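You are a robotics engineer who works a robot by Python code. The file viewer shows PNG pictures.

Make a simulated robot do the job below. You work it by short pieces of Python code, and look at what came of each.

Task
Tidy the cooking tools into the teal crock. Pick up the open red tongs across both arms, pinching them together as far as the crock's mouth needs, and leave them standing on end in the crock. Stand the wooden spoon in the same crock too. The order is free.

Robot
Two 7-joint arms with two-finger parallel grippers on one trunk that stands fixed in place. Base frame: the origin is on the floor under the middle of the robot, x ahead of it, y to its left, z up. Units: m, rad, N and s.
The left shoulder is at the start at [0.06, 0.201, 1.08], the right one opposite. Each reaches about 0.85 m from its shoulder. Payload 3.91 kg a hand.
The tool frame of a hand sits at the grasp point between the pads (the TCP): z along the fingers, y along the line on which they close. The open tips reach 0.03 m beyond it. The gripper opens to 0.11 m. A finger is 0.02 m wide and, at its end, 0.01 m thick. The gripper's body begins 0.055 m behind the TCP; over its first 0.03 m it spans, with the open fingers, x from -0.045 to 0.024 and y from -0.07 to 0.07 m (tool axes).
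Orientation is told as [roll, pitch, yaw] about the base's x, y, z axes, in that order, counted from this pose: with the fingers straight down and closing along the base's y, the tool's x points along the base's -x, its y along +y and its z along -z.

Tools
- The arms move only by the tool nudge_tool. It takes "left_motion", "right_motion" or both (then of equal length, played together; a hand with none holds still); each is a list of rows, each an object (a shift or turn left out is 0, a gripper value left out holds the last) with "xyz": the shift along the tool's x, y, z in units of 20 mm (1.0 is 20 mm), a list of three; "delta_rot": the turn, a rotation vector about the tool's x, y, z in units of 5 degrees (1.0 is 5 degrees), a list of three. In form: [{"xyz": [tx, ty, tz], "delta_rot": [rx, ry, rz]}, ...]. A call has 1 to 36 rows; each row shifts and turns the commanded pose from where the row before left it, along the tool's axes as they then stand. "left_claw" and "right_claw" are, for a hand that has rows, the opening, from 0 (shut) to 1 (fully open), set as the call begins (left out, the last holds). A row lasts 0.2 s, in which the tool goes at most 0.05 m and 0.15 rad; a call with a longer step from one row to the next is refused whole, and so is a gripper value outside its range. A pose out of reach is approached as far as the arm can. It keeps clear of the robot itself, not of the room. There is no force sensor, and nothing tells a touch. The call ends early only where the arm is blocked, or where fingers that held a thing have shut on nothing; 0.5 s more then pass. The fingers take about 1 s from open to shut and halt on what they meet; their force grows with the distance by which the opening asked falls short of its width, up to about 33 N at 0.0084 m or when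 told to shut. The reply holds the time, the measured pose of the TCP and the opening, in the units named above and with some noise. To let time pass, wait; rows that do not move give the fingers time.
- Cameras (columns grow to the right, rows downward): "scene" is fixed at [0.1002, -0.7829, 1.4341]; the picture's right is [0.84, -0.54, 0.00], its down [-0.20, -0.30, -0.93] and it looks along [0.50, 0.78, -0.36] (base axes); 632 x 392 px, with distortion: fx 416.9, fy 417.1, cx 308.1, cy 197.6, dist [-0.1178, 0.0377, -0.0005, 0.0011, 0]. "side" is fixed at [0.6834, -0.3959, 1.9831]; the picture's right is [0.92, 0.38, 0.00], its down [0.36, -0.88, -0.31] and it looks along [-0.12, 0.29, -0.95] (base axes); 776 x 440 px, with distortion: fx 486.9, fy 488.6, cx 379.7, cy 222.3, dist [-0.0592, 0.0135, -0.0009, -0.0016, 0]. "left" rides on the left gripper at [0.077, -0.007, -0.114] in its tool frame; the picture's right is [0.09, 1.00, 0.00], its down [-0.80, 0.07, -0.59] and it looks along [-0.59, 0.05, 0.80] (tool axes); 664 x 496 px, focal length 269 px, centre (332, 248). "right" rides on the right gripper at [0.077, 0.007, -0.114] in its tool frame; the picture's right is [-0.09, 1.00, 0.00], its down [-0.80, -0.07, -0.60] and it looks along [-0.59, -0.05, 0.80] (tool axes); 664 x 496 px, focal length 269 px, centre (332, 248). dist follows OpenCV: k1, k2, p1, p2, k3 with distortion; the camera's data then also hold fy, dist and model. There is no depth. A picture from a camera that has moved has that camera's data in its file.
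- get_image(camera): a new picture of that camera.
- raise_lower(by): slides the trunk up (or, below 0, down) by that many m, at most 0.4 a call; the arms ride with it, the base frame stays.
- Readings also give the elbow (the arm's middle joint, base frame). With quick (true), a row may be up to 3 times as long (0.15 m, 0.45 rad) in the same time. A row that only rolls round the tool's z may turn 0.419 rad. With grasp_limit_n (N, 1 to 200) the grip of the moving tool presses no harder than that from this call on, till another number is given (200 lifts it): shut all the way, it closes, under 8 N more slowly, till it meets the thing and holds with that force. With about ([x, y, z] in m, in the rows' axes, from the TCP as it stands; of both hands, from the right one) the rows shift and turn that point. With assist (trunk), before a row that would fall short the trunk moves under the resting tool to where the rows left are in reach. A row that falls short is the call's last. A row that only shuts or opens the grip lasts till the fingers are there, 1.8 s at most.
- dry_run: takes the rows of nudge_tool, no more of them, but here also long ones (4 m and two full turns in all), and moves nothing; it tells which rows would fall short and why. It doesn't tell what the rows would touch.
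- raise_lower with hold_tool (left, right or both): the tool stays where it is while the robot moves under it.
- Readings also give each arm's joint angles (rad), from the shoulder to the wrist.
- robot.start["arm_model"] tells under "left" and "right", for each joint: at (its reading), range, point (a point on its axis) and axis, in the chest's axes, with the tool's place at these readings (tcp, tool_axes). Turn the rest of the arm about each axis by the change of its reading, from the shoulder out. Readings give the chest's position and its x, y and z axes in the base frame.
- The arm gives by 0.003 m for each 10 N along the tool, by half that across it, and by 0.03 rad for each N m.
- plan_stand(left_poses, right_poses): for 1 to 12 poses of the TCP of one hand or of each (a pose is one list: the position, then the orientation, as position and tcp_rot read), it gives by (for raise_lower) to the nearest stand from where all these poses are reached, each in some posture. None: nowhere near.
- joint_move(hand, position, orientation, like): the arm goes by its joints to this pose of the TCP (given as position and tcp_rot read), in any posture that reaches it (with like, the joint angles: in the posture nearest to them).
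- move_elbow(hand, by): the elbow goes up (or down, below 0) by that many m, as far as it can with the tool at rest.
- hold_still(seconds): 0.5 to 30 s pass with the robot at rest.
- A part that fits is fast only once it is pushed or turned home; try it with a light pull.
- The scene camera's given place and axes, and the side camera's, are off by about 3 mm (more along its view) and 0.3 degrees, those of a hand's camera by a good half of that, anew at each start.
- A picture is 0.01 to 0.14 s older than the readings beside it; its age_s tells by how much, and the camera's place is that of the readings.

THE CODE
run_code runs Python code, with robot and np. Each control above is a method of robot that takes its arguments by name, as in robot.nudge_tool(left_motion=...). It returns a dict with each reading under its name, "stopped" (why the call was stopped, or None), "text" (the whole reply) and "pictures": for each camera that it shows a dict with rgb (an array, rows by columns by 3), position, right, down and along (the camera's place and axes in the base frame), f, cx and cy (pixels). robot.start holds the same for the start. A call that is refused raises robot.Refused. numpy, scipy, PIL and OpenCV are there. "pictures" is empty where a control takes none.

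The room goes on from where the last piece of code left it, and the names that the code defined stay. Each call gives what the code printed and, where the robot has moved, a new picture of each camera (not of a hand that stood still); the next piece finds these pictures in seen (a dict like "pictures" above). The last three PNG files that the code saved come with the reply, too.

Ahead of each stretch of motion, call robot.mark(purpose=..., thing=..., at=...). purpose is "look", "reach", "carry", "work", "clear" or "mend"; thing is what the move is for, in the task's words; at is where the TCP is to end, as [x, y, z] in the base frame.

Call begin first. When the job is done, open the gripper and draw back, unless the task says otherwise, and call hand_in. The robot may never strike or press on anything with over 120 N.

Request:
begin()

```text
The code runs in /workdir/runs/start0.
clock: 0.0
left_position: [0.3731, 0.0516, 1.2841]
left_tcp_rot: [-0.001, 0.003, 0.0]
left_width: 0.1102
left_joint angles: [-0.761, 0.326, -0.04, 1.201, -0.257, 1.841, 0.681]
left_elbow: [0.14, 0.2414, 1.4055]
right_position: [0.385, -0.2246, 1.2558]
right_tcp_rot: [0.001, 0.002, -0.001]
right_width: 0.11
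right_joint angles: [-0.476, 0.091, -0.169, 1.388, -0.325, 1.765, 0.26]
right_elbow: [0.0857, -0.3039, 1.3992]
trunk travel left (down, up): [-0.524, 0.066]
chest position: [0.0016, -0.001, 1.0812]
chest axes: [[1.0, 0.0, -0.0013], [0.0, 1.0, 0.0004], [0.0013, -0.0004, 1.0]]
at 0 s; pictures: scene, right, left, side
```

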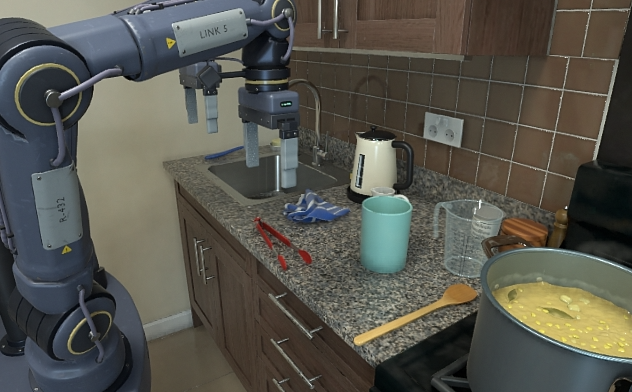

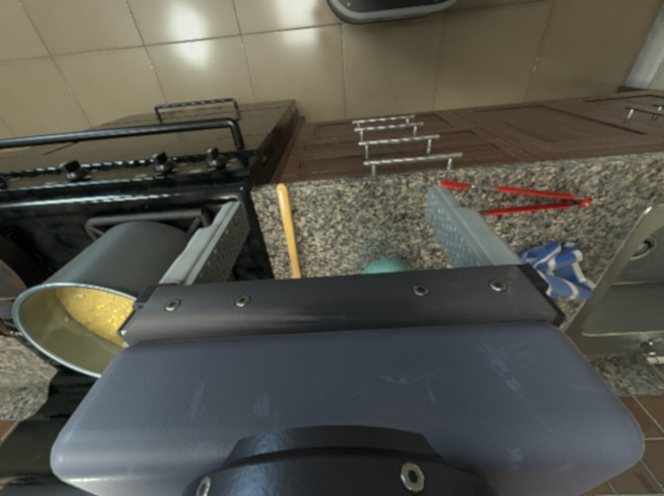

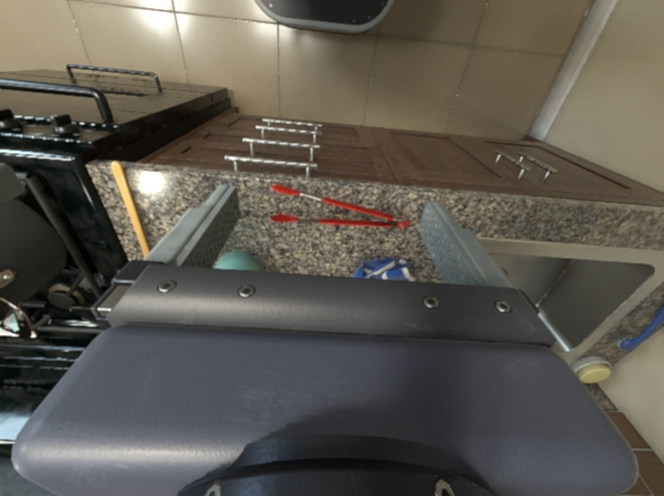

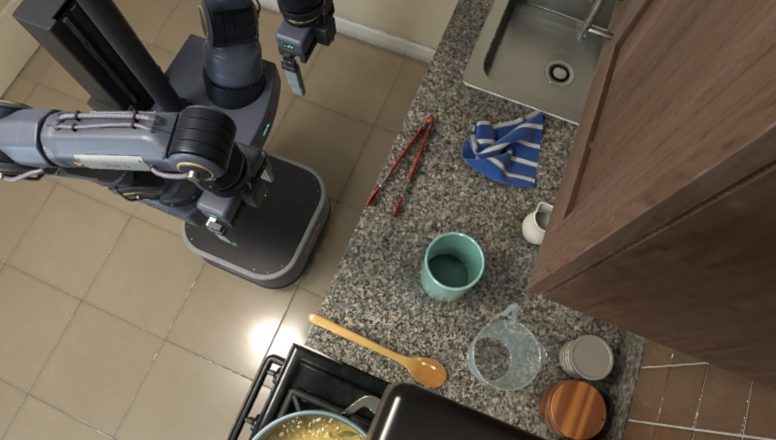

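```python
import numpy as np, cv2
from PIL import Image
S=robot.start
for k,v in S.items():
    if k!='pictures': print(k, v)
for c,p in S['pictures'].items():
    print(c,{k:(v if k!='rgb' else v.shape) for k,v in p.items()})
def crop(p,box,s,name):
    im=Image.fromarray(p['rgb'] if isinstance(p,dict) else p).crop(box)
    im=im.resize((int(im.width*s),int(im.height*s)),Image.BICUBIC); im.save(name)
crop(S['pictures']['side'],(290,90,570,420),3.5,'a.png')
crop(S['pictures']['scene'],(230,170,520,360),4,'b.png')
crop(S['pictures']['left'],(230,150,450,290),5,'c.png')
```

```text
stopped None
text clock: 0.0
left_position: [0.3731, 0.0516, 1.2841]
left_tcp_rot: [-0.001, 0.003, 0.0]
left_width: 0.1102
left_joint angles: [-0.761, 0.326, -0.04, 1.201, -0.257, 1.841, 0.681]
left_elbow: [0.14, 0.2414, 1.4055]
right_position: [0.385, -0.2246, 1.2558]
right_tcp_rot: [0.001, 0.002, -0.001]
right_width: 0.11
right_joint angles: [-0.476, 0.091, -0.169, 1.388, -0.325, 1.765, 0.26]
right_elbow: [0.0857, -0.3039, 1.3992]
trunk travel left (down, up): [-0.524, 0.066]
chest position: [0.0016, -0.001, 1.0812]
chest axes: [[1.0, 0.0, -0.0013], [0.0, 1.0, 0.0004], [0.0013, -0.0004, 1.0]]
clock 0.0
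left_position [0.3731, 0.0516, 1.2841]
left_tcp_rot [-0.001, 0.003, 0.0]
left_width 0.1102
left_joint angles [-0.761, 0.326, -0.04, 1.201, -0.257, 1.841, 0.681]
left_elbow [0.14, 0.2414, 1.4055]
right_position [0.385, -0.2246, 1.2558]
right_tcp_rot [0.001, 0.002, -0.001]
right_width 0.11
right_joint angles [-0.476, 0.091, -0.169, 1.388, -0.325, 1.765, 0.26]
right_elbow [0.0857, -0.3039, 1.3992]
trunk travel left (down, up) [-0.524, 0.066]
chest position [0.0016, -0.001, 1.0812]
chest axes [[1.0, 0.0, -0.0013], [0.0, 1.0, 0.0004], [0.0013, -0.0004, 1.0]]
arm_model {'left': {'at': [-0.76061, 0.32655, -0.03962, 1.20096, -0.25691, 1.84132, 0.6812], 'range': [[-2.25147, 2.25147], [-1.46608, 2.05949], [-2.56563, 2.56563], [0.03491, 2.6529], [-2.86234, 2.86234], [-2.00713, 2.00713], [-3.00197, 3.00197]], 'point': [[0.0588, 0.1466, -0.1509], [0.0586, 0.2018, 0.0002], [0.082, 0.2137, 0.0982], [0.1367, 0.2415, 0.3267], [0.2114, 0.181, 0.3535], [0.3702, 0.0524, 0.4106], [0.3703, 0.0523, 0.3406]], 'axis': [[-0.0012, 0.3433, 0.9392], [0.6896, 0.6804, -0.2478], [-0.2311, -0.1174, -0.9658], [0.6619, 0.7086, -0.2446], [-0.7484, 0.6063, -0.2689], [0.6294, 0.7771, 0.0001], [-0.0014, 0.0009, 1.0]], 'slides': [False, False, False, False, False, False, False], 'tcp': [0.3705, 0.0522, 0.2056], 'tool_axes': [[-1.0, -0.0004, -0.0014], [-0.0004, 1.0, -0.0009], [0.0014, -0.0009, -1.0]]}, 'right': {'at': [-0.47682, 0.08988, -0.16947, 1.38823, -0.32393, 1.76366, 0.2604], 'range': [[-2.25147, 2.25147], [-1.46608, 2.05949], [-2.56563, 2.56563], [0.03491, 2.6529], [-2.86234, 2.86234], [-2.00713, 2.00713], [-3.00197, 3.00197]], 'point': [[0.0588, -0.1458, -0.1508], [0.0586, -0.201, 0.0004], [0.0665, -0.2316, 0.0967], [0.0851, -0.3032, 0.3215], [0.1798, -0.278, 0.3408], [0.3809, -0.2243, 0.3817], [0.381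, -0.2244, 0.3117]], 'axis': [[0.0012, 0.3425, -0.9395], [-0.4594, 0.8347, 0.3037], [0.0786, -0.3024, 0.95], [-0.3036, 0.9004, 0.3117], [0.9481, 0.2527, 0.1932], [-0.2575, 0.9663, -0.0007], [0.0016, -0.0003, -1.0]], 'slides': [False, False, False, False, False, False, False], 'tcp': [0.3813, -0.2244, 0.1767], 'tool_axes': [[-1.0, -0.0001, -0.0016], [-0.0001, 1.0, -0.0003], [0.0016, -0.0003, -1.0]]}}
scene {'position': array([ 0.1002, -0.7829,  1.4341]), 'right': array([ 0.841 , -0.5411,  0.    ]), 'down': array([-0.1956, -0.304 , -0.9324]), 'along': array([ 0.5045,  0.7841, -0.3615]), 'f': 416.9, 'cx': 308.1, 'cy': 197.6, 'fy': 417.1, 'dist': array([-0.1178,  0.0377, -0.0005,  0.0011,  0.    ]), 'model': 'radial', 'age_s': 0.11, 'rgb': (392, 632, 3)}
right {'position': array([ 0.3076, -0.219 ,  1.3702]), 'right': array([0.0887, 0.996 , 0.0014]), 'down': array([ 0.8024, -0.0722,  0.5925]), 'along': array([ 0.5902, -0.0514, -0.8056]), 'f': 268.9, 'cx': 332.0, 'cy': 248.0, 'age_s': 0.098, 'rgb': (496, 664, 3)}
left {'position': array([0.297 , 0.0431, 1.3994]), 'right': array([-8.770e-02,  9.962e-01,  3.000e-04]), 'down': array([0.8023, 0.0704, 0.5927]), 'along': array([ 0.5903,  0.0522, -0.8055]), 'f': 268.9, 'cx': 332.0, 'cy': 248.0, 'age_s': 0.113, 'rgb': (496, 664, 3)}
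side {'position': array([ 0.6834, -0.3959,  1.9831]), 'right': array([0.9235, 0.3835, 0.    ]), 'down': array([ 0.3647, -0.8782, -0.3095]), 'along': array([-0.1187,  0.2859, -0.9509]), 'f': 486.9, 'cx': 379.7, 'cy': 222.3, 'fy': 488.6, 'dist': array([-0.0592,  0.0135, -0.0009, -0.0016,  0.    ]), 'model': 'radial', 'age_s': 0.1, 'rgb': (440, 776, 3)}
at 0 s; pictures: a.png, b.png, c.png
```

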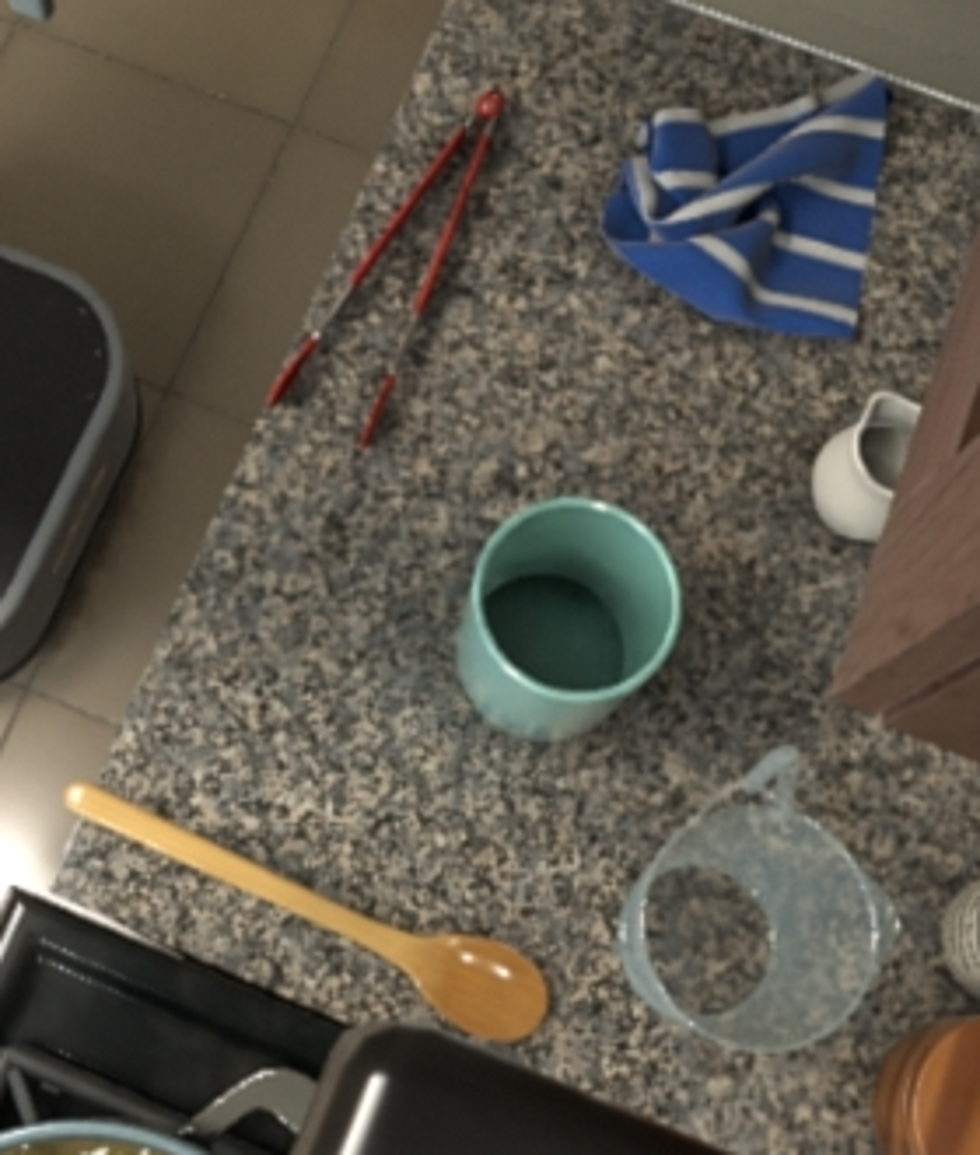

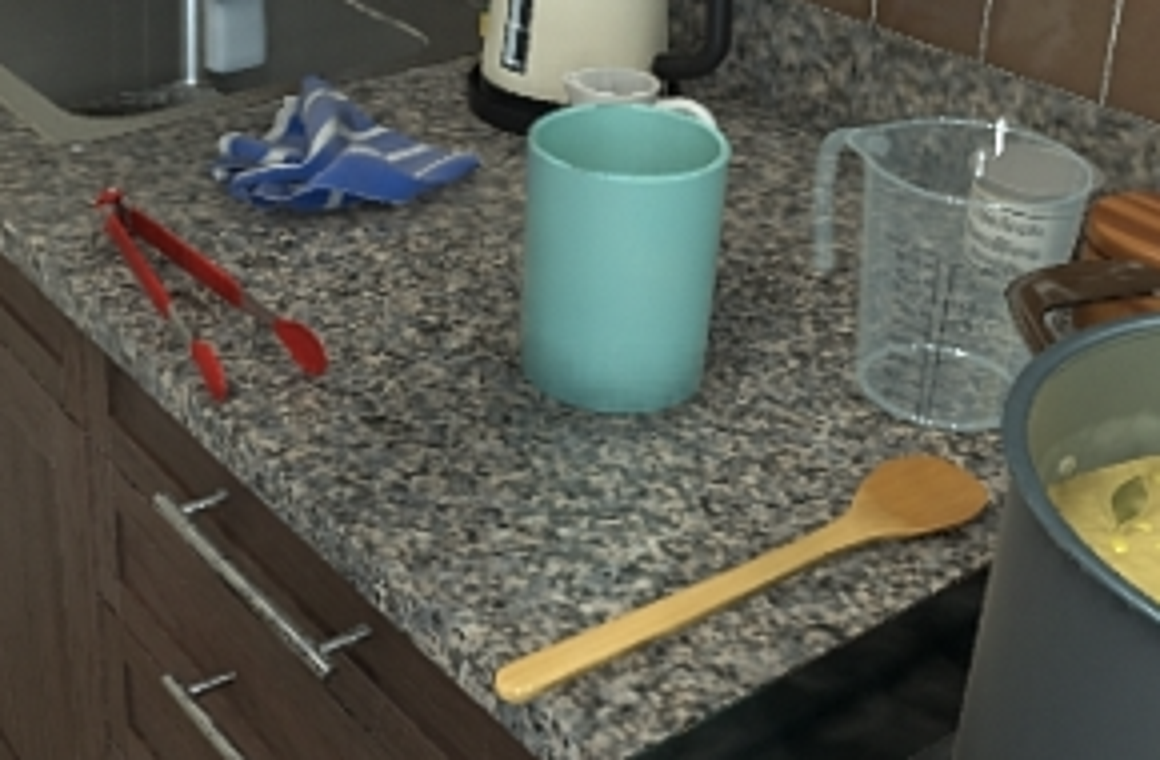

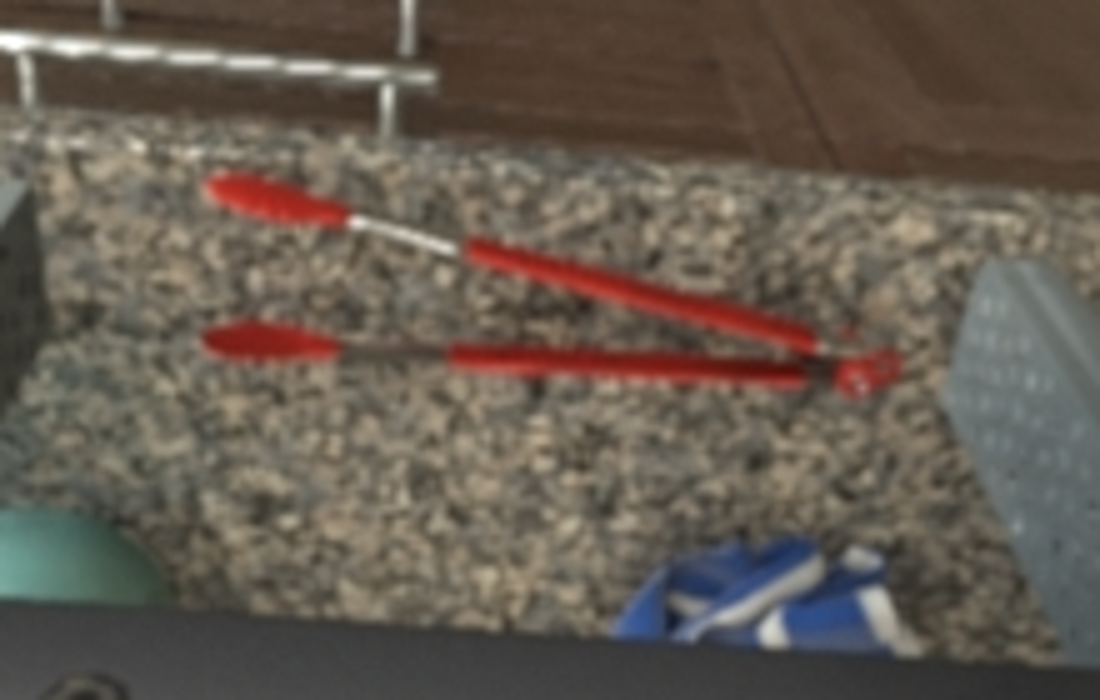

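```python
from scipy.spatial.transform import Rotation as Rot, Slerp
from scipy.optimize import least_squares
def KD(p):
    K=np.array([[p['f'],0,p['cx']],[0,p.get('fy',p['f']),p['cy']],[0,0,1.]])
    return K,np.array(p.get('dist',np.zeros(5)),float)
def Rc(p): return np.array([p['right'],p['down'],p['along']],float)
def ray(p,uv):
    K,D=KD(p)
    n=cv2.undistortPointsIter(np.array([[uv]],float),K,D,None,None,(3,50,1e-9))[0,0]
    d=Rc(p).T@np.array([n[0],n[1],1]); return np.array(p['position']),d/np.linalg.norm(d)
def proj(p,X):
    K,D=KD(p); X=np.atleast_2d(X).astype(float)
    c=(X-p['position'])@Rc(p).T
    return cv2.projectPoints(c,np.zeros(3),np.zeros(3),K,D)[0][:,0]
def tri(obs):
    A=np.zeros((3,3));b=np.zeros(3)
    for p,uv in obs:
        o,d=ray(p,uv);M=np.eye(3)-np.outer(d,d);A+=M;b+=M@o
    X=np.linalg.solve(A,b)
    return X.round(4),[ (proj(p,X)[0]-uv).round(1) for p,uv in obs]
def onz(p,uv,z):
    o,d=ray(p,uv);return o+d*(z-o[2])/d[2]
P=S['pictures']; sc,sd,L0,R0=P['scene'],P['side'],P['left'],P['right']
a=lambda x,y:(290+x/3.5-.5,90+y/3.5-.5)
b=lambda x,y:(230+x/4-.5,170+y/4-.5)
c=lambda x,y:(230+x/5-.5,150+y/5-.5)
print('hinge top',tri([(sd,a(489,104)),(sc,b(108,198)),(L0,c(858,380))]))
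print('tip near',tri([(sd,a(272,404)),(sc,b(222,396)),(L0,c(206,186))]))
print('tip far',tri([(sd,a(364,447)),(sc,b(322,370)),(L0,c(203,342))]))
print('sleeve near end',tri([(sd,a(353,284)),(sc,b(167,310)),(L0,c(465,250))]))
print('sleeve far end',tri([(sd,a(419,312)),(sc,b(241,297)),(L0,c(450,356))]))
print('spoon end',tri([(sd,a(66,794)),(sc,b(500,688)),(L0,(116,161)),(R0,(281,184))]))
print('spoon tip',tri([(sd,a(547,1008)),(sc,b(975,478))]))
for cam in ['scene','side','left','right']:
    r=robot.get_image(camera=cam); print(r.keys() if cam=='scene' else '', r['clock'] if 'clock' in r else '')
crop(P['scene'],(0,0,632,392),2.2,'a.png')
crop(P['side'],(0,0,776,440),2,'b.png')
```

```text
hinge top (array([0.5623, 0.2028, 0.9487]), [array([-0.7, -1. ]), array([0.7, 0.6]), array([0. , 0.6])])
tip near (array([ 0.5088, -0.0516,  0.9334]), [array([-0.2, -0.7]), array([0.6, 0.3]), array([-0.,  0.])])
tip far (array([ 0.5755, -0.0558,  0.9324]), [array([-0.3, -0.6]), array([0.7, 0.1]), array([ 0.1, -0.2])])
sleeve near end (array([0.525 , 0.0455, 0.94  ]), [array([-0.8, -1. ]), array([0.6, 0.8]), array([0.1, 1. ])])
sleeve far end (array([0.5743, 0.0429, 0.9369]), [array([-0.5, -0. ]), array([-0.4,  0.6]), array([0.2, 1.4])])
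spoon end (array([ 0.4904, -0.3279,  0.9221]), [array([ 1.1, -2.2]), array([-0.8,  2.1]), array([-0.9,  0.7]), array([-1.6,  1.1])])
spoon tip (array([ 0.8099, -0.3404,  0.9278]), [array([0.2, 1.1]), array([-1.1, -0.2])])
dict_keys(['stopped', 'text', 'taken', 'pictures'])
at 0 s; pictures: a.png, b.png
```

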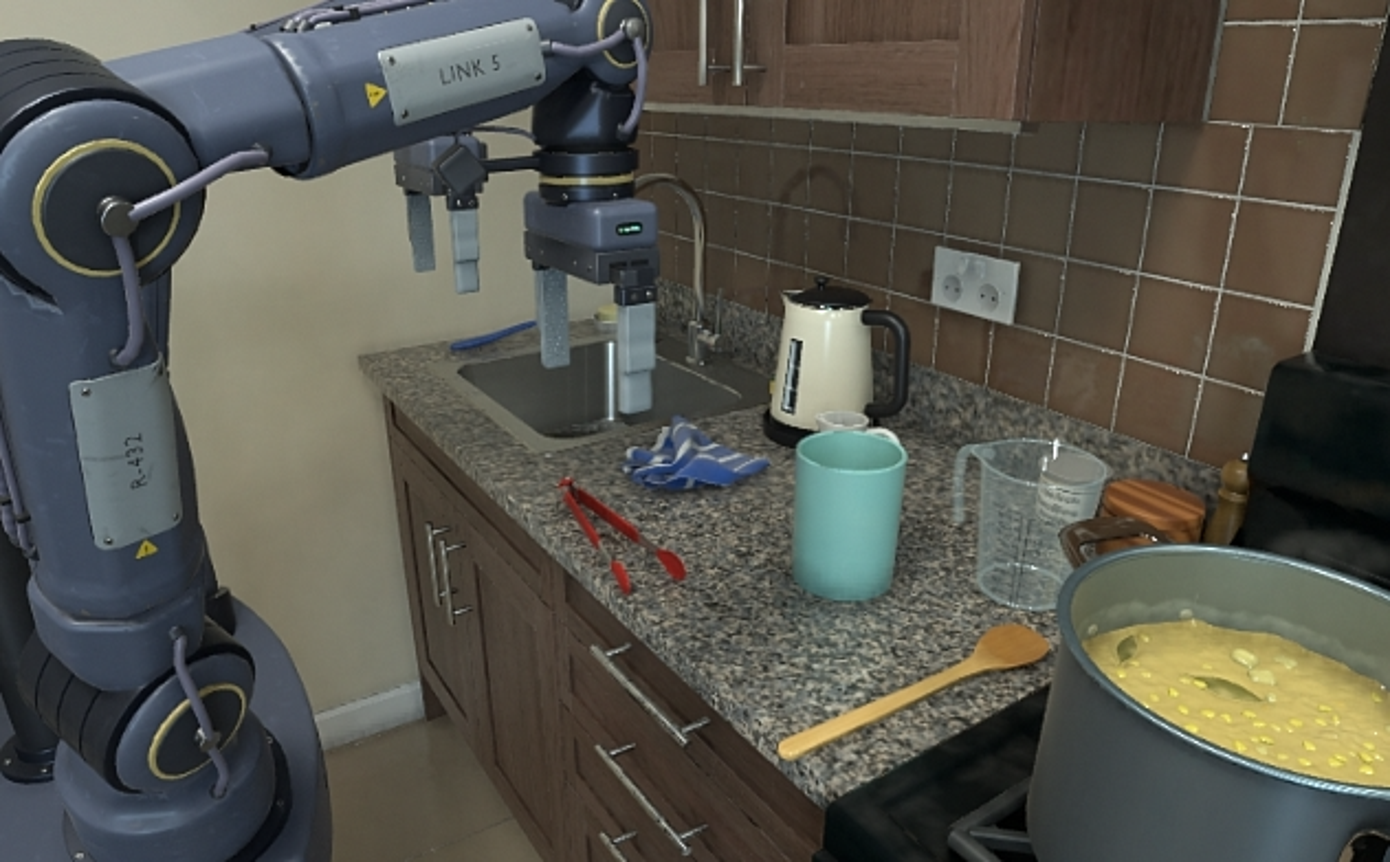

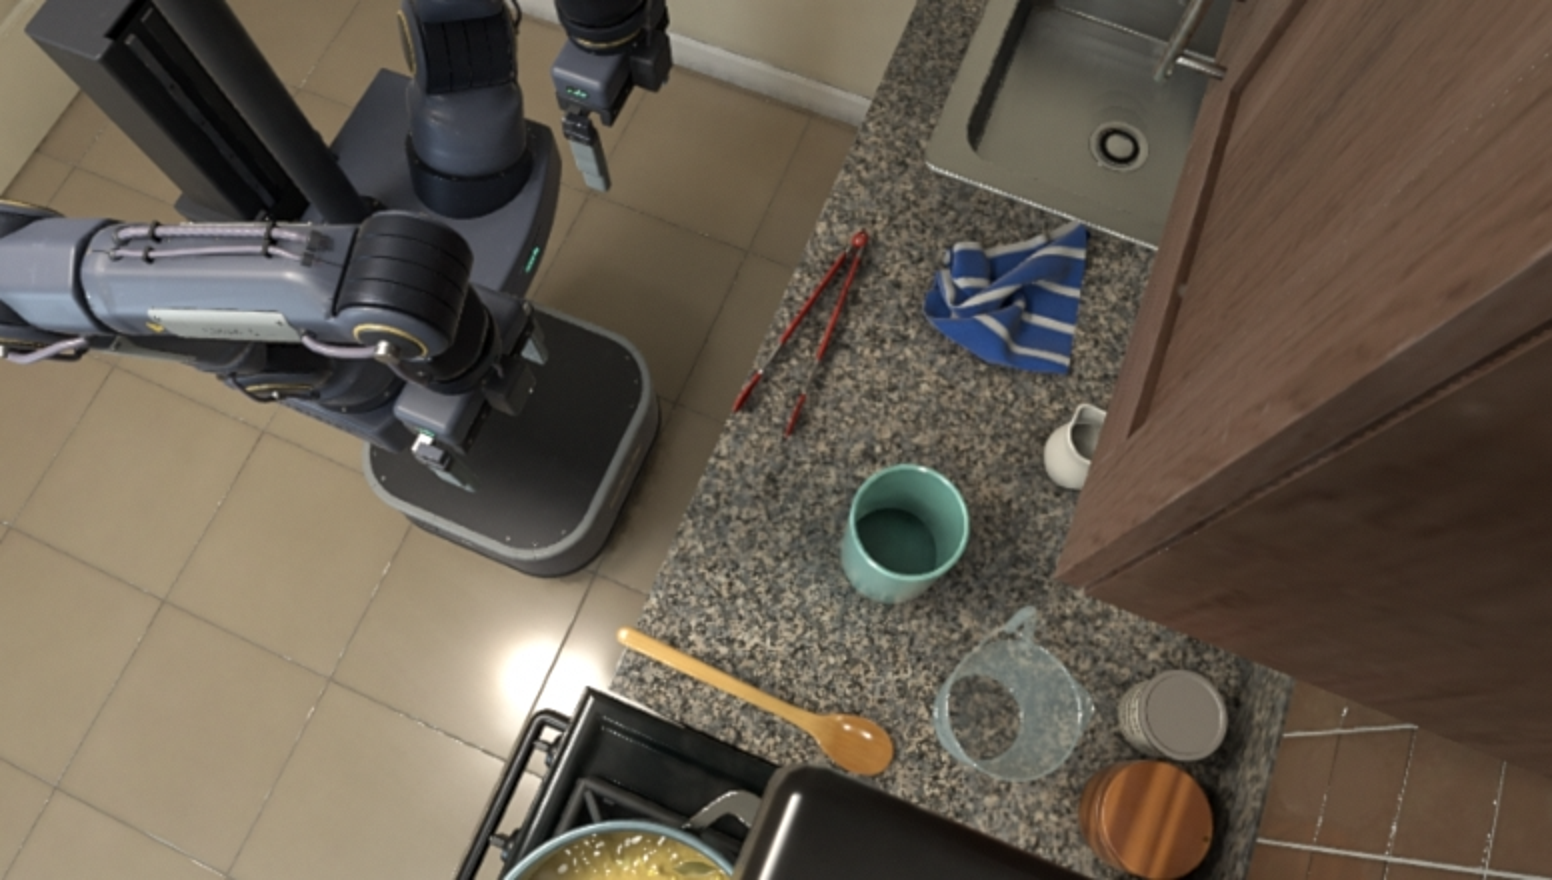

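```python
def avg(cam,n=8):
    ims=[]
    for i in range(n):
        p=robot.get_image(camera=cam)['pictures'][cam]; ims.append(p['rgb'].astype(float))
    p=dict(p); p['rgb']=np.clip(np.mean(ims,0),0,255).astype(np.uint8); return p
sc,sd,L0,R0=[avg(c_) for c_ in ['scene','side','left','right']]
rim_sd=[a(*q) for q in [(575,497),(640,519),(681,600),(655,670),(580,701),(510,675),(472,595),(500,527)]]
rim_sc=[b(*q) for q in [(527,138),(560,110),(620,102),(690,115),(730,150),(700,174),(635,182),(560,166)]]
def res(x):
    r=[]
    for p,pts in ((sd,rim_sd),(sc,rim_sc)):
        t=np.linspace(0,2*np.pi,1440)
        C=proj(p,np.c_[x[0]+x[3]*np.cos(t),x[1]+x[3]*np.sin(t),np.full_like(t,x[2])])
        for uv in pts: r.append(np.min(np.linalg.norm(C-uv,axis=1)))
    return r
f=least_squares(res,[0.72,-0.15,1.08,0.058],diff_step=1e-3);print('rim',f.x,np.round(f.fun,1))
A2=lambda x,y:(x/2.2-.5,y/2.2-.5); B2=lambda x,y:(x/2-.5,y/2-.5)
print('cab corner',tri([(sd,B2(1057,578)),(sc,A2(1015,121))]))
print('counter corner',tri([(sd,B2(611,690)),(sc,A2(826,803))]))
print('cloth corner',tri([(sd,a(853,336)),(sc,b(480,160))]))
print('jug handle',tri([(sd,a(785,752)),(sc,b(828,140))]))
print('jug spout',tri([(sd,a(898,928)),(sc,b(1102,180))]))
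print('pot handle',tri([(sd,B2(738,795)),(sc,A2(1110,522))]))
print('sink corner',tri([(sd,B2(928,165)),(sc,A2(535,452))]))
for z in (1.2,1.4,1.5,1.6,1.7): print('hood',z,onz(sd,B2(780,770),z), proj(sc,onz(sd,B2(780,770),z)))
# counter height by texture match
def ortho(p,z,x0,x1,y0,y1,res=0.001):
    xs=np.arange(x0,x1,res);ys=np.arange(y0,y1,res)
    X,Y=np.meshgrid(xs,ys[::-1])
    uv=proj(p,np.c_[X.ravel(),Y.ravel(),np.full(X.size,z)]).astype(np.float32)
    return cv2.remap(p['rgb'],uv[:,0].reshape(X.shape),uv[:,1].reshape(X.shape),cv2.INTER_CUBIC)
def g(im):
    im=cv2.cvtColor(im,cv2.COLOR_RGB2GRAY).astype(np.float32); return cv2.GaussianBlur(im,(0,0),1.5)-cv2.GaussianBlur(im,(0,0),8)
for z in (0.905,0.91,0.915,0.92,0.925):
    out=[]
    ref=g(ortho(sd,z,0.50,0.66,-0.31,-0.07))
    for p in (sc,L0,R0):
        im=g(ortho(p,z,0.50,0.66,-0.31,-0.07))[20:-20,20:-20]
        m=cv2.matchTemplate(ref,im,cv2.TM_CCOEFF_NORMED);_,mx,_,loc=cv2.minMaxLoc(m)
        out.append((round(mx,2),loc[0]-20,-(loc[1]-20)))
    print(z,out)
Image.fromarray(ortho(sd,0.92,0.4,1.15,-0.6,0.35)).save('a.png')
crop(R0,(230,160,420,300),5,'b.png')
crop(sc,(340,270,500,360),7,'c.png')
```

```text
rim [ 0.73111009 -0.13739024  1.0739379   0.05771447] [0.5 0.  0.1 0.1 0.1 0.1 0.1 0.5 0.6 0.3 0.7 0.3 0.5 0.1 0.4 0.2]
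cab corner (array([ 0.8088, -0.2332,  1.4082]), [array([0.5, 1.5]), array([-0.9, -0.1])])
counter corner (array([ 0.502 , -0.3843,  0.9081]), [array([-0.8, -3.2]), array([3.9, 1.1])])
cloth corner (array([0.8482, 0.141 , 0.9361]), [array([-0.3, -0.8]), array([0.6, 0.2])])
jug handle (array([ 0.8674, -0.1698,  1.055 ]), [array([-0.1, -0.4]), array([0.3, 0.1])])
jug spout (array([ 0.9708, -0.2593,  1.0423]), [array([ 3.1, 15.4]), array([-12.2,  -2.2])])
pot handle (array([ 0.6844, -0.4411,  1.1337]), [array([1.1, 9.8]), array([-9.9, -1.6])])
sink corner (array([0.5964, 0.3544, 0.9294]), [array([-2.1, -4. ]), array([3.3, 1.4])])
hood 1.2 [ 0.69986224 -0.39588404  1.2       ] [[482.76542459 187.68733616]]
hood 1.4 [ 0.69565787 -0.39588812  1.4       ] [[498.7743833   65.16706547]]
hood 1.5 [ 0.69355568 -0.39589015  1.5       ] [[506.71533728  -4.79035068]]
hood 1.6 [ 0.69145349 -0.39589219  1.6       ] [[514.90873673 -80.97458695]]
hood 1.7 [ 0.6893513  -0.39589423  1.7       ] [[ 524.78927671 -166.08732709]]
0.905 [(0.82, -17, -19), (0.51, -7, 5), (0.96, -5, -3)]
0.91 [(0.87, -12, -14), (0.51, -4, 2), (0.97, -2, -4)]
0.915 [(0.9, -7, -10), (0.5, -1, -2), (0.94, 2, -5)]
0.92 [(0.93, -2, -5), (0.5, 3, -5), (0.93, 5, -5)]
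0.925 [(0.94, 3, 0), (0.49, 6, -9), (0.88, 9, -6)]
at 0 s; pictures: a.png, b.png, c.png
```

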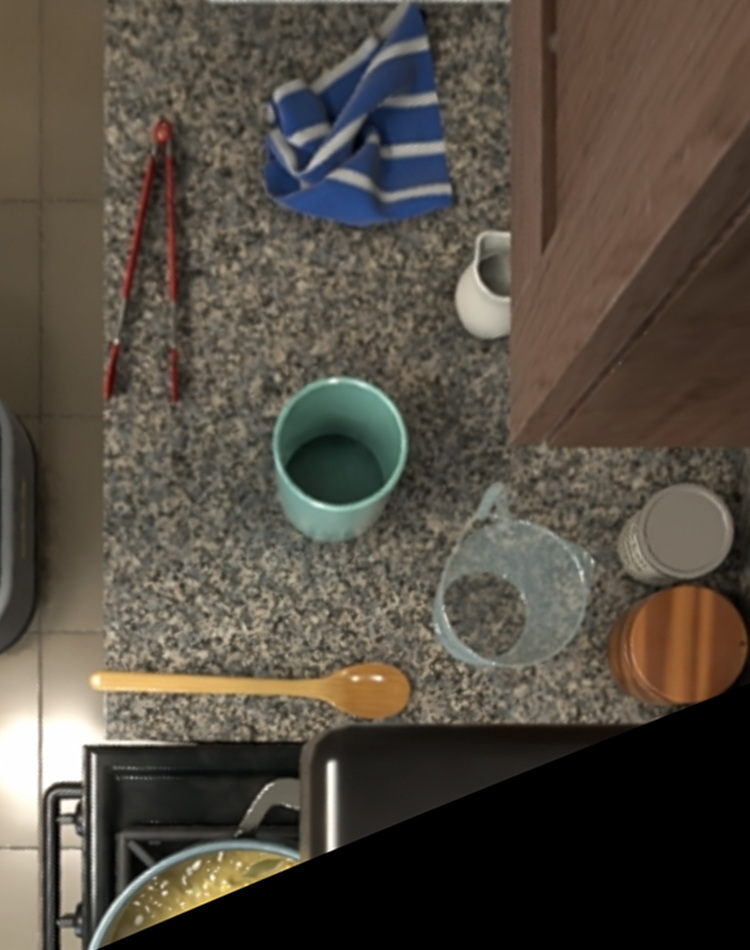

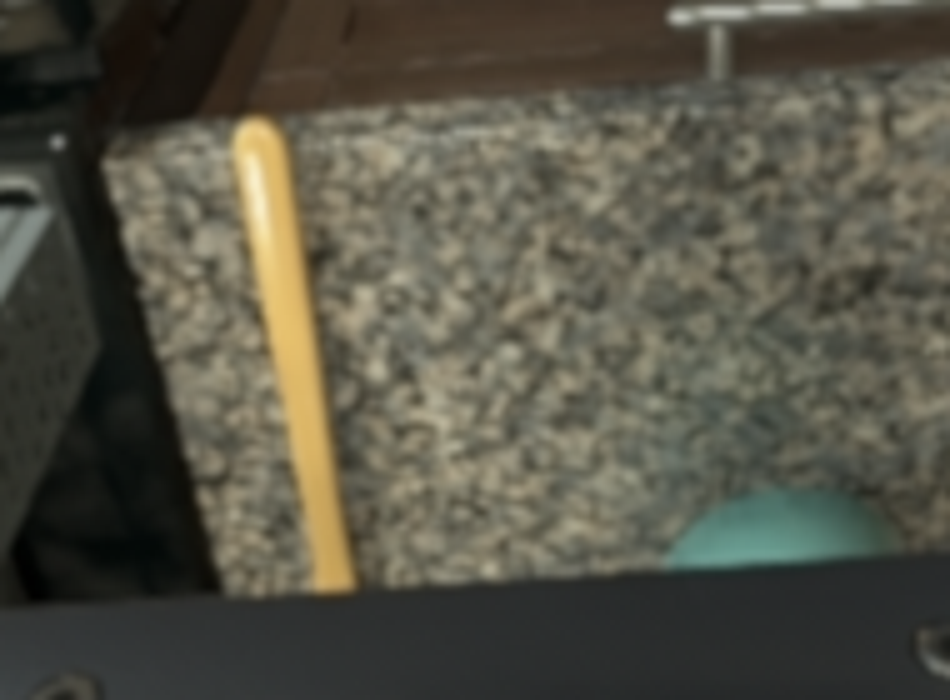

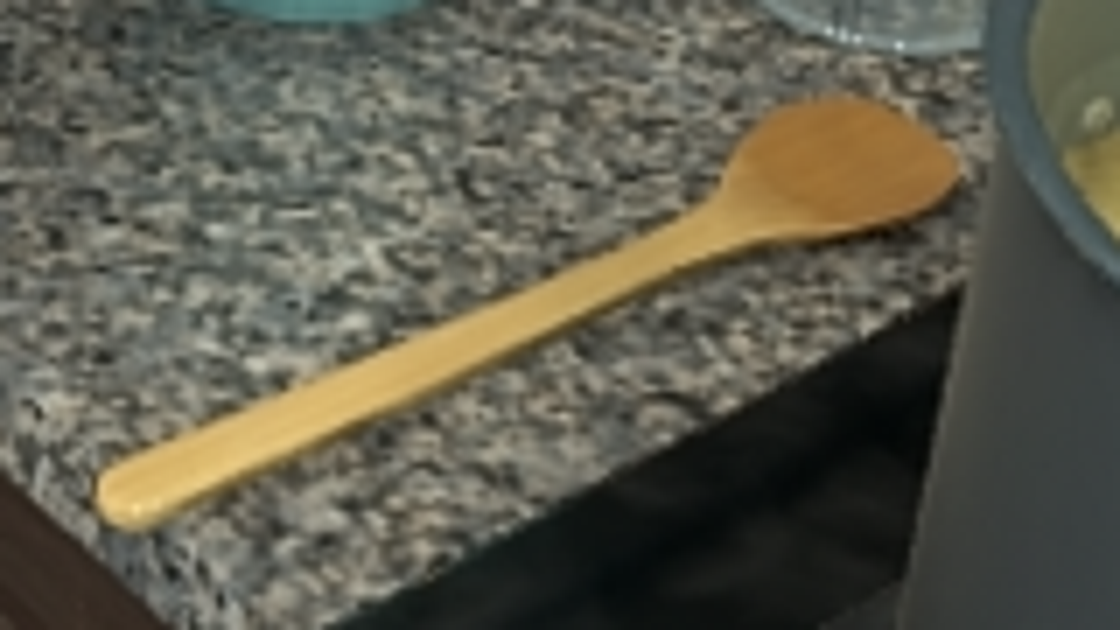

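```python
from scipy.interpolate import CubicSpline, PchipInterpolator
from scipy.spatial.transform import RotationSpline
RZ=np.diag([-1.,1,-1]); D2R=np.pi/180; Z=np.array([0,0,1.])
def e2R(e): return Rot.from_euler('xyz',e).as_matrix()@RZ
def R2e(R): return Rot.from_matrix(R@RZ).as_euler('xyz')
def rv(v): return Rot.from_rotvec(v).as_matrix()
def unit(v): v=np.array(v,float); return v/np.linalg.norm(v)
last=S
def meas(h,r=None):
    r=r or last; return np.array(r[h+'_position']),e2R(r[h+'_tcp_rot'])
cmd={h:meas(h) for h in ('left','right')}
def path(way,v=0.035,w=0.12,nmin=3):
    Ps=np.array([p for p,_ in way]);Rs=Rot.from_matrix([R for _,R in way])
    d=[max(np.linalg.norm(Ps[i+1]-Ps[i])/v,(Rs[i].inv()*Rs[i+1]).magnitude()/w,1e-3) for i in range(len(way)-1)]
    s=np.r_[0,np.cumsum(d)]
    fp=PchipInterpolator(s,Ps)
    q=Rs.as_quat()
    for i in range(1,len(q)):
        if q[i]@q[i-1]<0:q[i]*=-1
    fq=PchipInterpolator(s,q)
    ss=np.linspace(0,s[-1],600);PP=fp(ss);RR=Rot.from_quat(fq(ss))
    dd=np.maximum(np.linalg.norm(np.diff(PP,axis=0),axis=1)/v,(RR[:-1].inv()*RR[1:]).magnitude()/w)+1e-9
    c_=np.r_[0,np.cumsum(dd)]
    n=nmin
    while True:
        wt=np.array([min(1,(i+1)/3,(n-i)/3) for i in range(n)])
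        if wt.sum()>=c_[-1]:break
        n+=1
    u=np.interp(np.cumsum(wt)/wt.sum()*c_[-1],c_,ss)
    return [(fp(x),Rot.from_quat(fq(x)).as_matrix()) for x in u]
def rows(start,poses):
    out=[];p,R=start
    for p2,R2 in poses:
        out.append({'xyz':(R.T@(p2-p)/0.02).tolist(),'delta_rot':(Rot.from_matrix(R.T@R2).as_rotvec()/(5*D2R)).tolist()});p,R=p2,R2
    return out
def go(h,way,claw=None,v=0.035,w=0.12,nmin=3,**kw):
    global last
    ps=path([cmd[h]]+way,v,w,nmin); k={h+'_motion':rows(cmd[h],ps)}
    if claw is not None:k[h+'_claw']=claw
    last=robot.nudge_tool(**k,**kw); cmd[h]=ps[-1]
    m=meas(h); print(len(ps),'rows; stopped',last['stopped'],'err',(m[0]-cmd[h][0]).round(4),Rot.from_matrix(m[1]@cmd[h][1].T).as_rotvec().round(3)); print(last['text'])
    return last
def dry(h,way,v=0.06,w=0.25):
    ps=path([cmd[h]]+way,v,w); r=robot.dry_run(**{h+'_motion':rows(cmd[h],ps)}); print(len(ps),r['text']); return r
def Rxz(x,z):
    z=unit(z);x=unit(x-z*(x@z));return np.c_[x,np.cross(z,x),z]
CR=np.array([0.731,-0.1385,1.074])
hinge=np.array([0.5623,0.2028,0.935]); t=unit([-0.0201,-0.2565,0])
al=30*D2R
Rg=Rxz(t*np.cos(al)+Z*np.sin(al),-Z*np.cos(al)+t*np.sin(al))
pg=hinge+0.078*t-0.022*Rg[:,2]
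pre=pg-0.09*Rg[:,2]
print(pg,pre,R2e(Rg))
def hdir(az): return np.array([np.cos(az*D2R),np.sin(az*D2R),0])
def Rfin(az,dn): return Rxz(-Z,hdir(az)*np.cos(dn*D2R)-Z*np.sin(dn*D2R))
Rf=Rfin(-40,30); pf=np.array([CR[0],CR[1],1.30])-0.022*Rf[:,2]
r=dry('left',[(pre,Rg),(pg,Rg),(pg+[0,0,0.1],Rg),(pf,Rf),(pf-[0,0,0.18],Rf)],0.08,0.3); print(r.keys())
print(Rot.from_matrix(Rf@Rg.T).as_rotvec(), Rot.from_matrix(Rf@Rg.T).magnitude())
```

```text
[0.55706575 0.13600477 0.95405256] [0.56058129 0.18086724 1.03199485] [1.11022302e-16 5.23598776e-01 1.49259357e+00]
22 every row is in reach
dict_keys(['stopped', 'text', 'every row is in reach', 'pictures'])
[ 0.71770742 -1.71072946 -1.64943149] 2.482402760170738
at 0 s; pictures: scene, side
```

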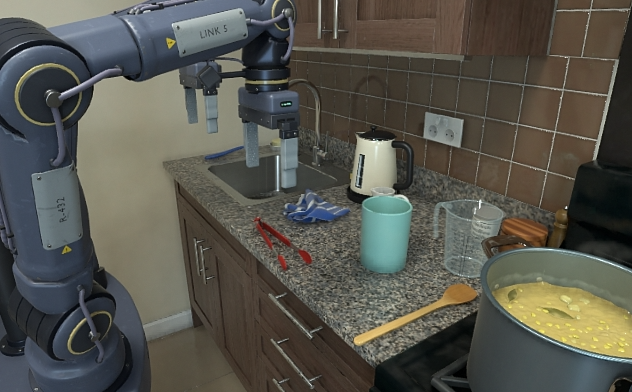

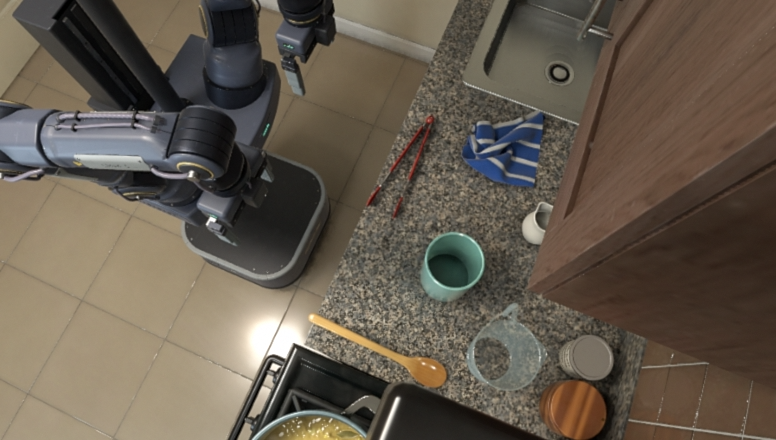

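```python
pre=pg-0.07*Rg[:,2]
robot.mark(purpose='reach',thing='red tongs',at=pg.round(3).tolist())
go('left',[(pre,Rg)],claw=0.62)
L1=avg('left',5); sc1=avg('scene',5); sd1=avg('side',5)
crop(L1,(180,0,480,330),3,'a.png')
```

```text
16 rows; stopped None err [ 0.0011 -0.0015 -0.0004] [ 0.003  0.001 -0.006]
clock: 4.2
left_position: [0.5609, 0.1694, 1.0143]
left_tcp_rot: [0.001, 0.521, 1.487]
left_width: 0.0684
left_joint angles: [-0.126, 0.731, -0.309, 1.269, 0.391, 1.25, 1.241]
left_elbow: [0.2823, 0.2617, 1.3262]
right_position: [0.3855, -0.2241, 1.2562]
right_tcp_rot: [0.001, 0.002, -0.001]
right_width: 0.11
right_joint angles: [-0.476, 0.089, -0.169, 1.388, -0.323, 1.766, 0.26]
right_elbow: [0.0857, -0.3039, 1.3992]
left joints allow a turn about the tool's z of: [5.061, -1.92]
trunk travel left (down, up): [-0.524, 0.066]
chest position: [0.0019, 0.0009, 1.0794]
chest axes: [[1.0, 0.0, -0.0019], [0.0, 1.0, 0.0001], [0.0019, -0.0001, 1.0]]
at 4 s; pictures: scene, left, side, a.png
```

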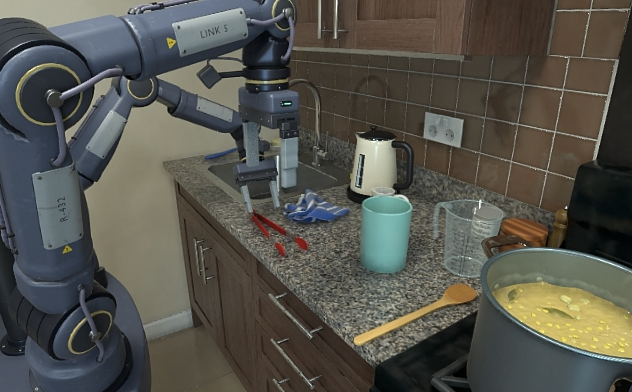

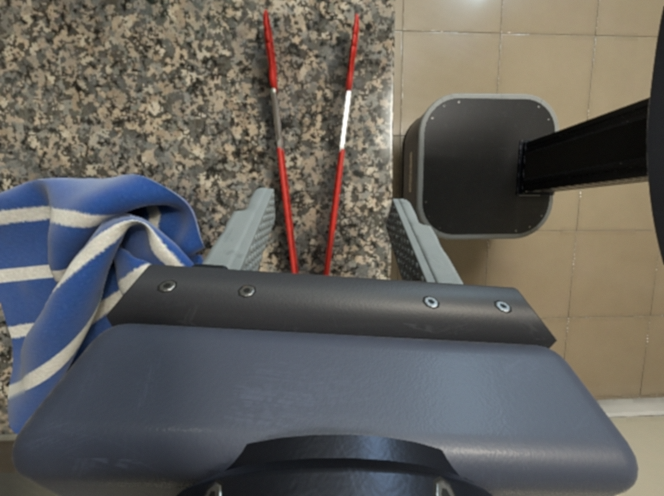

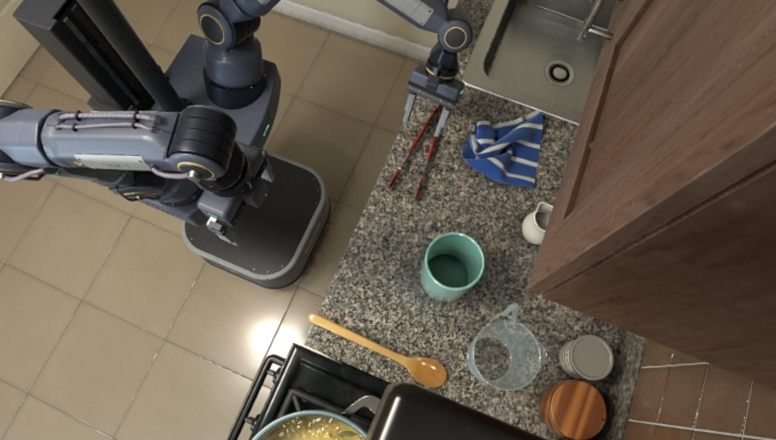

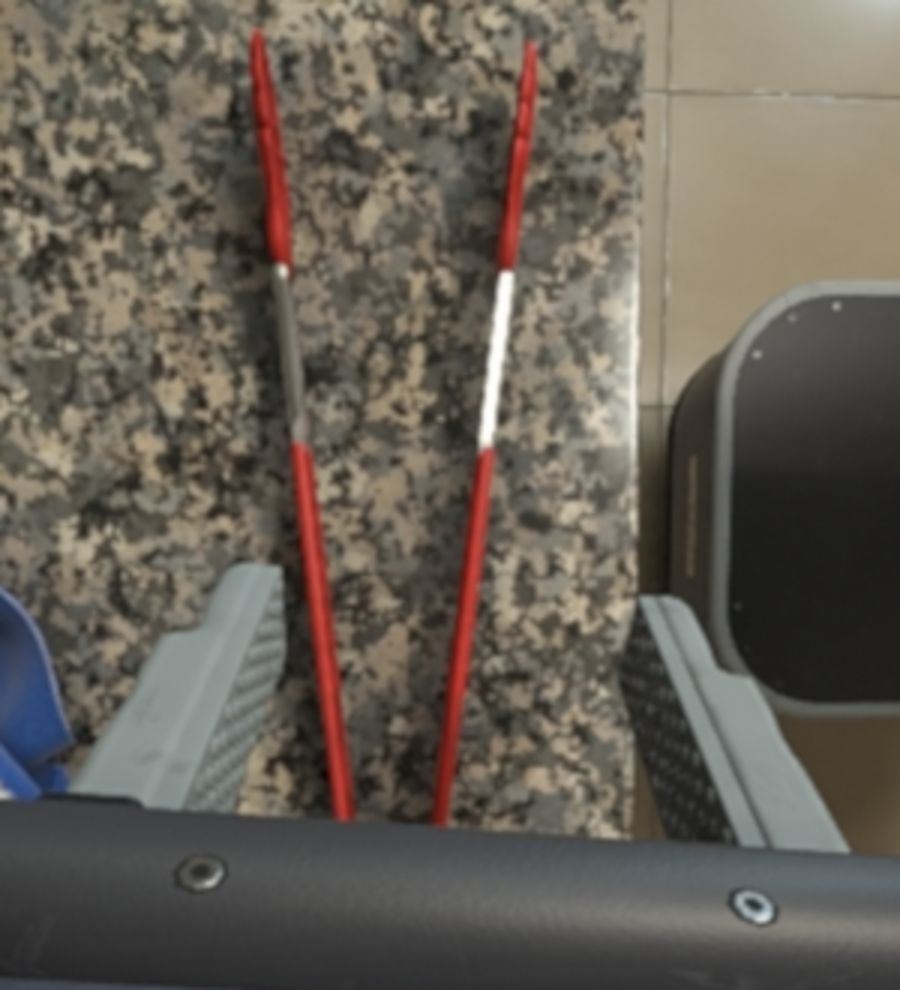

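```python
L1=avg('left',5); sc1=avg('scene',5); sd1=avg('side',5)
crop(L1,(180,0,480,330),3,'a.png')
crop(sd1,(370,70,490,220),7,'b.png')
crop(sc1,(225,165,335,270),9,'c.png')
```

```text
at 4 s; pictures: a.png, b.png, c.png
```

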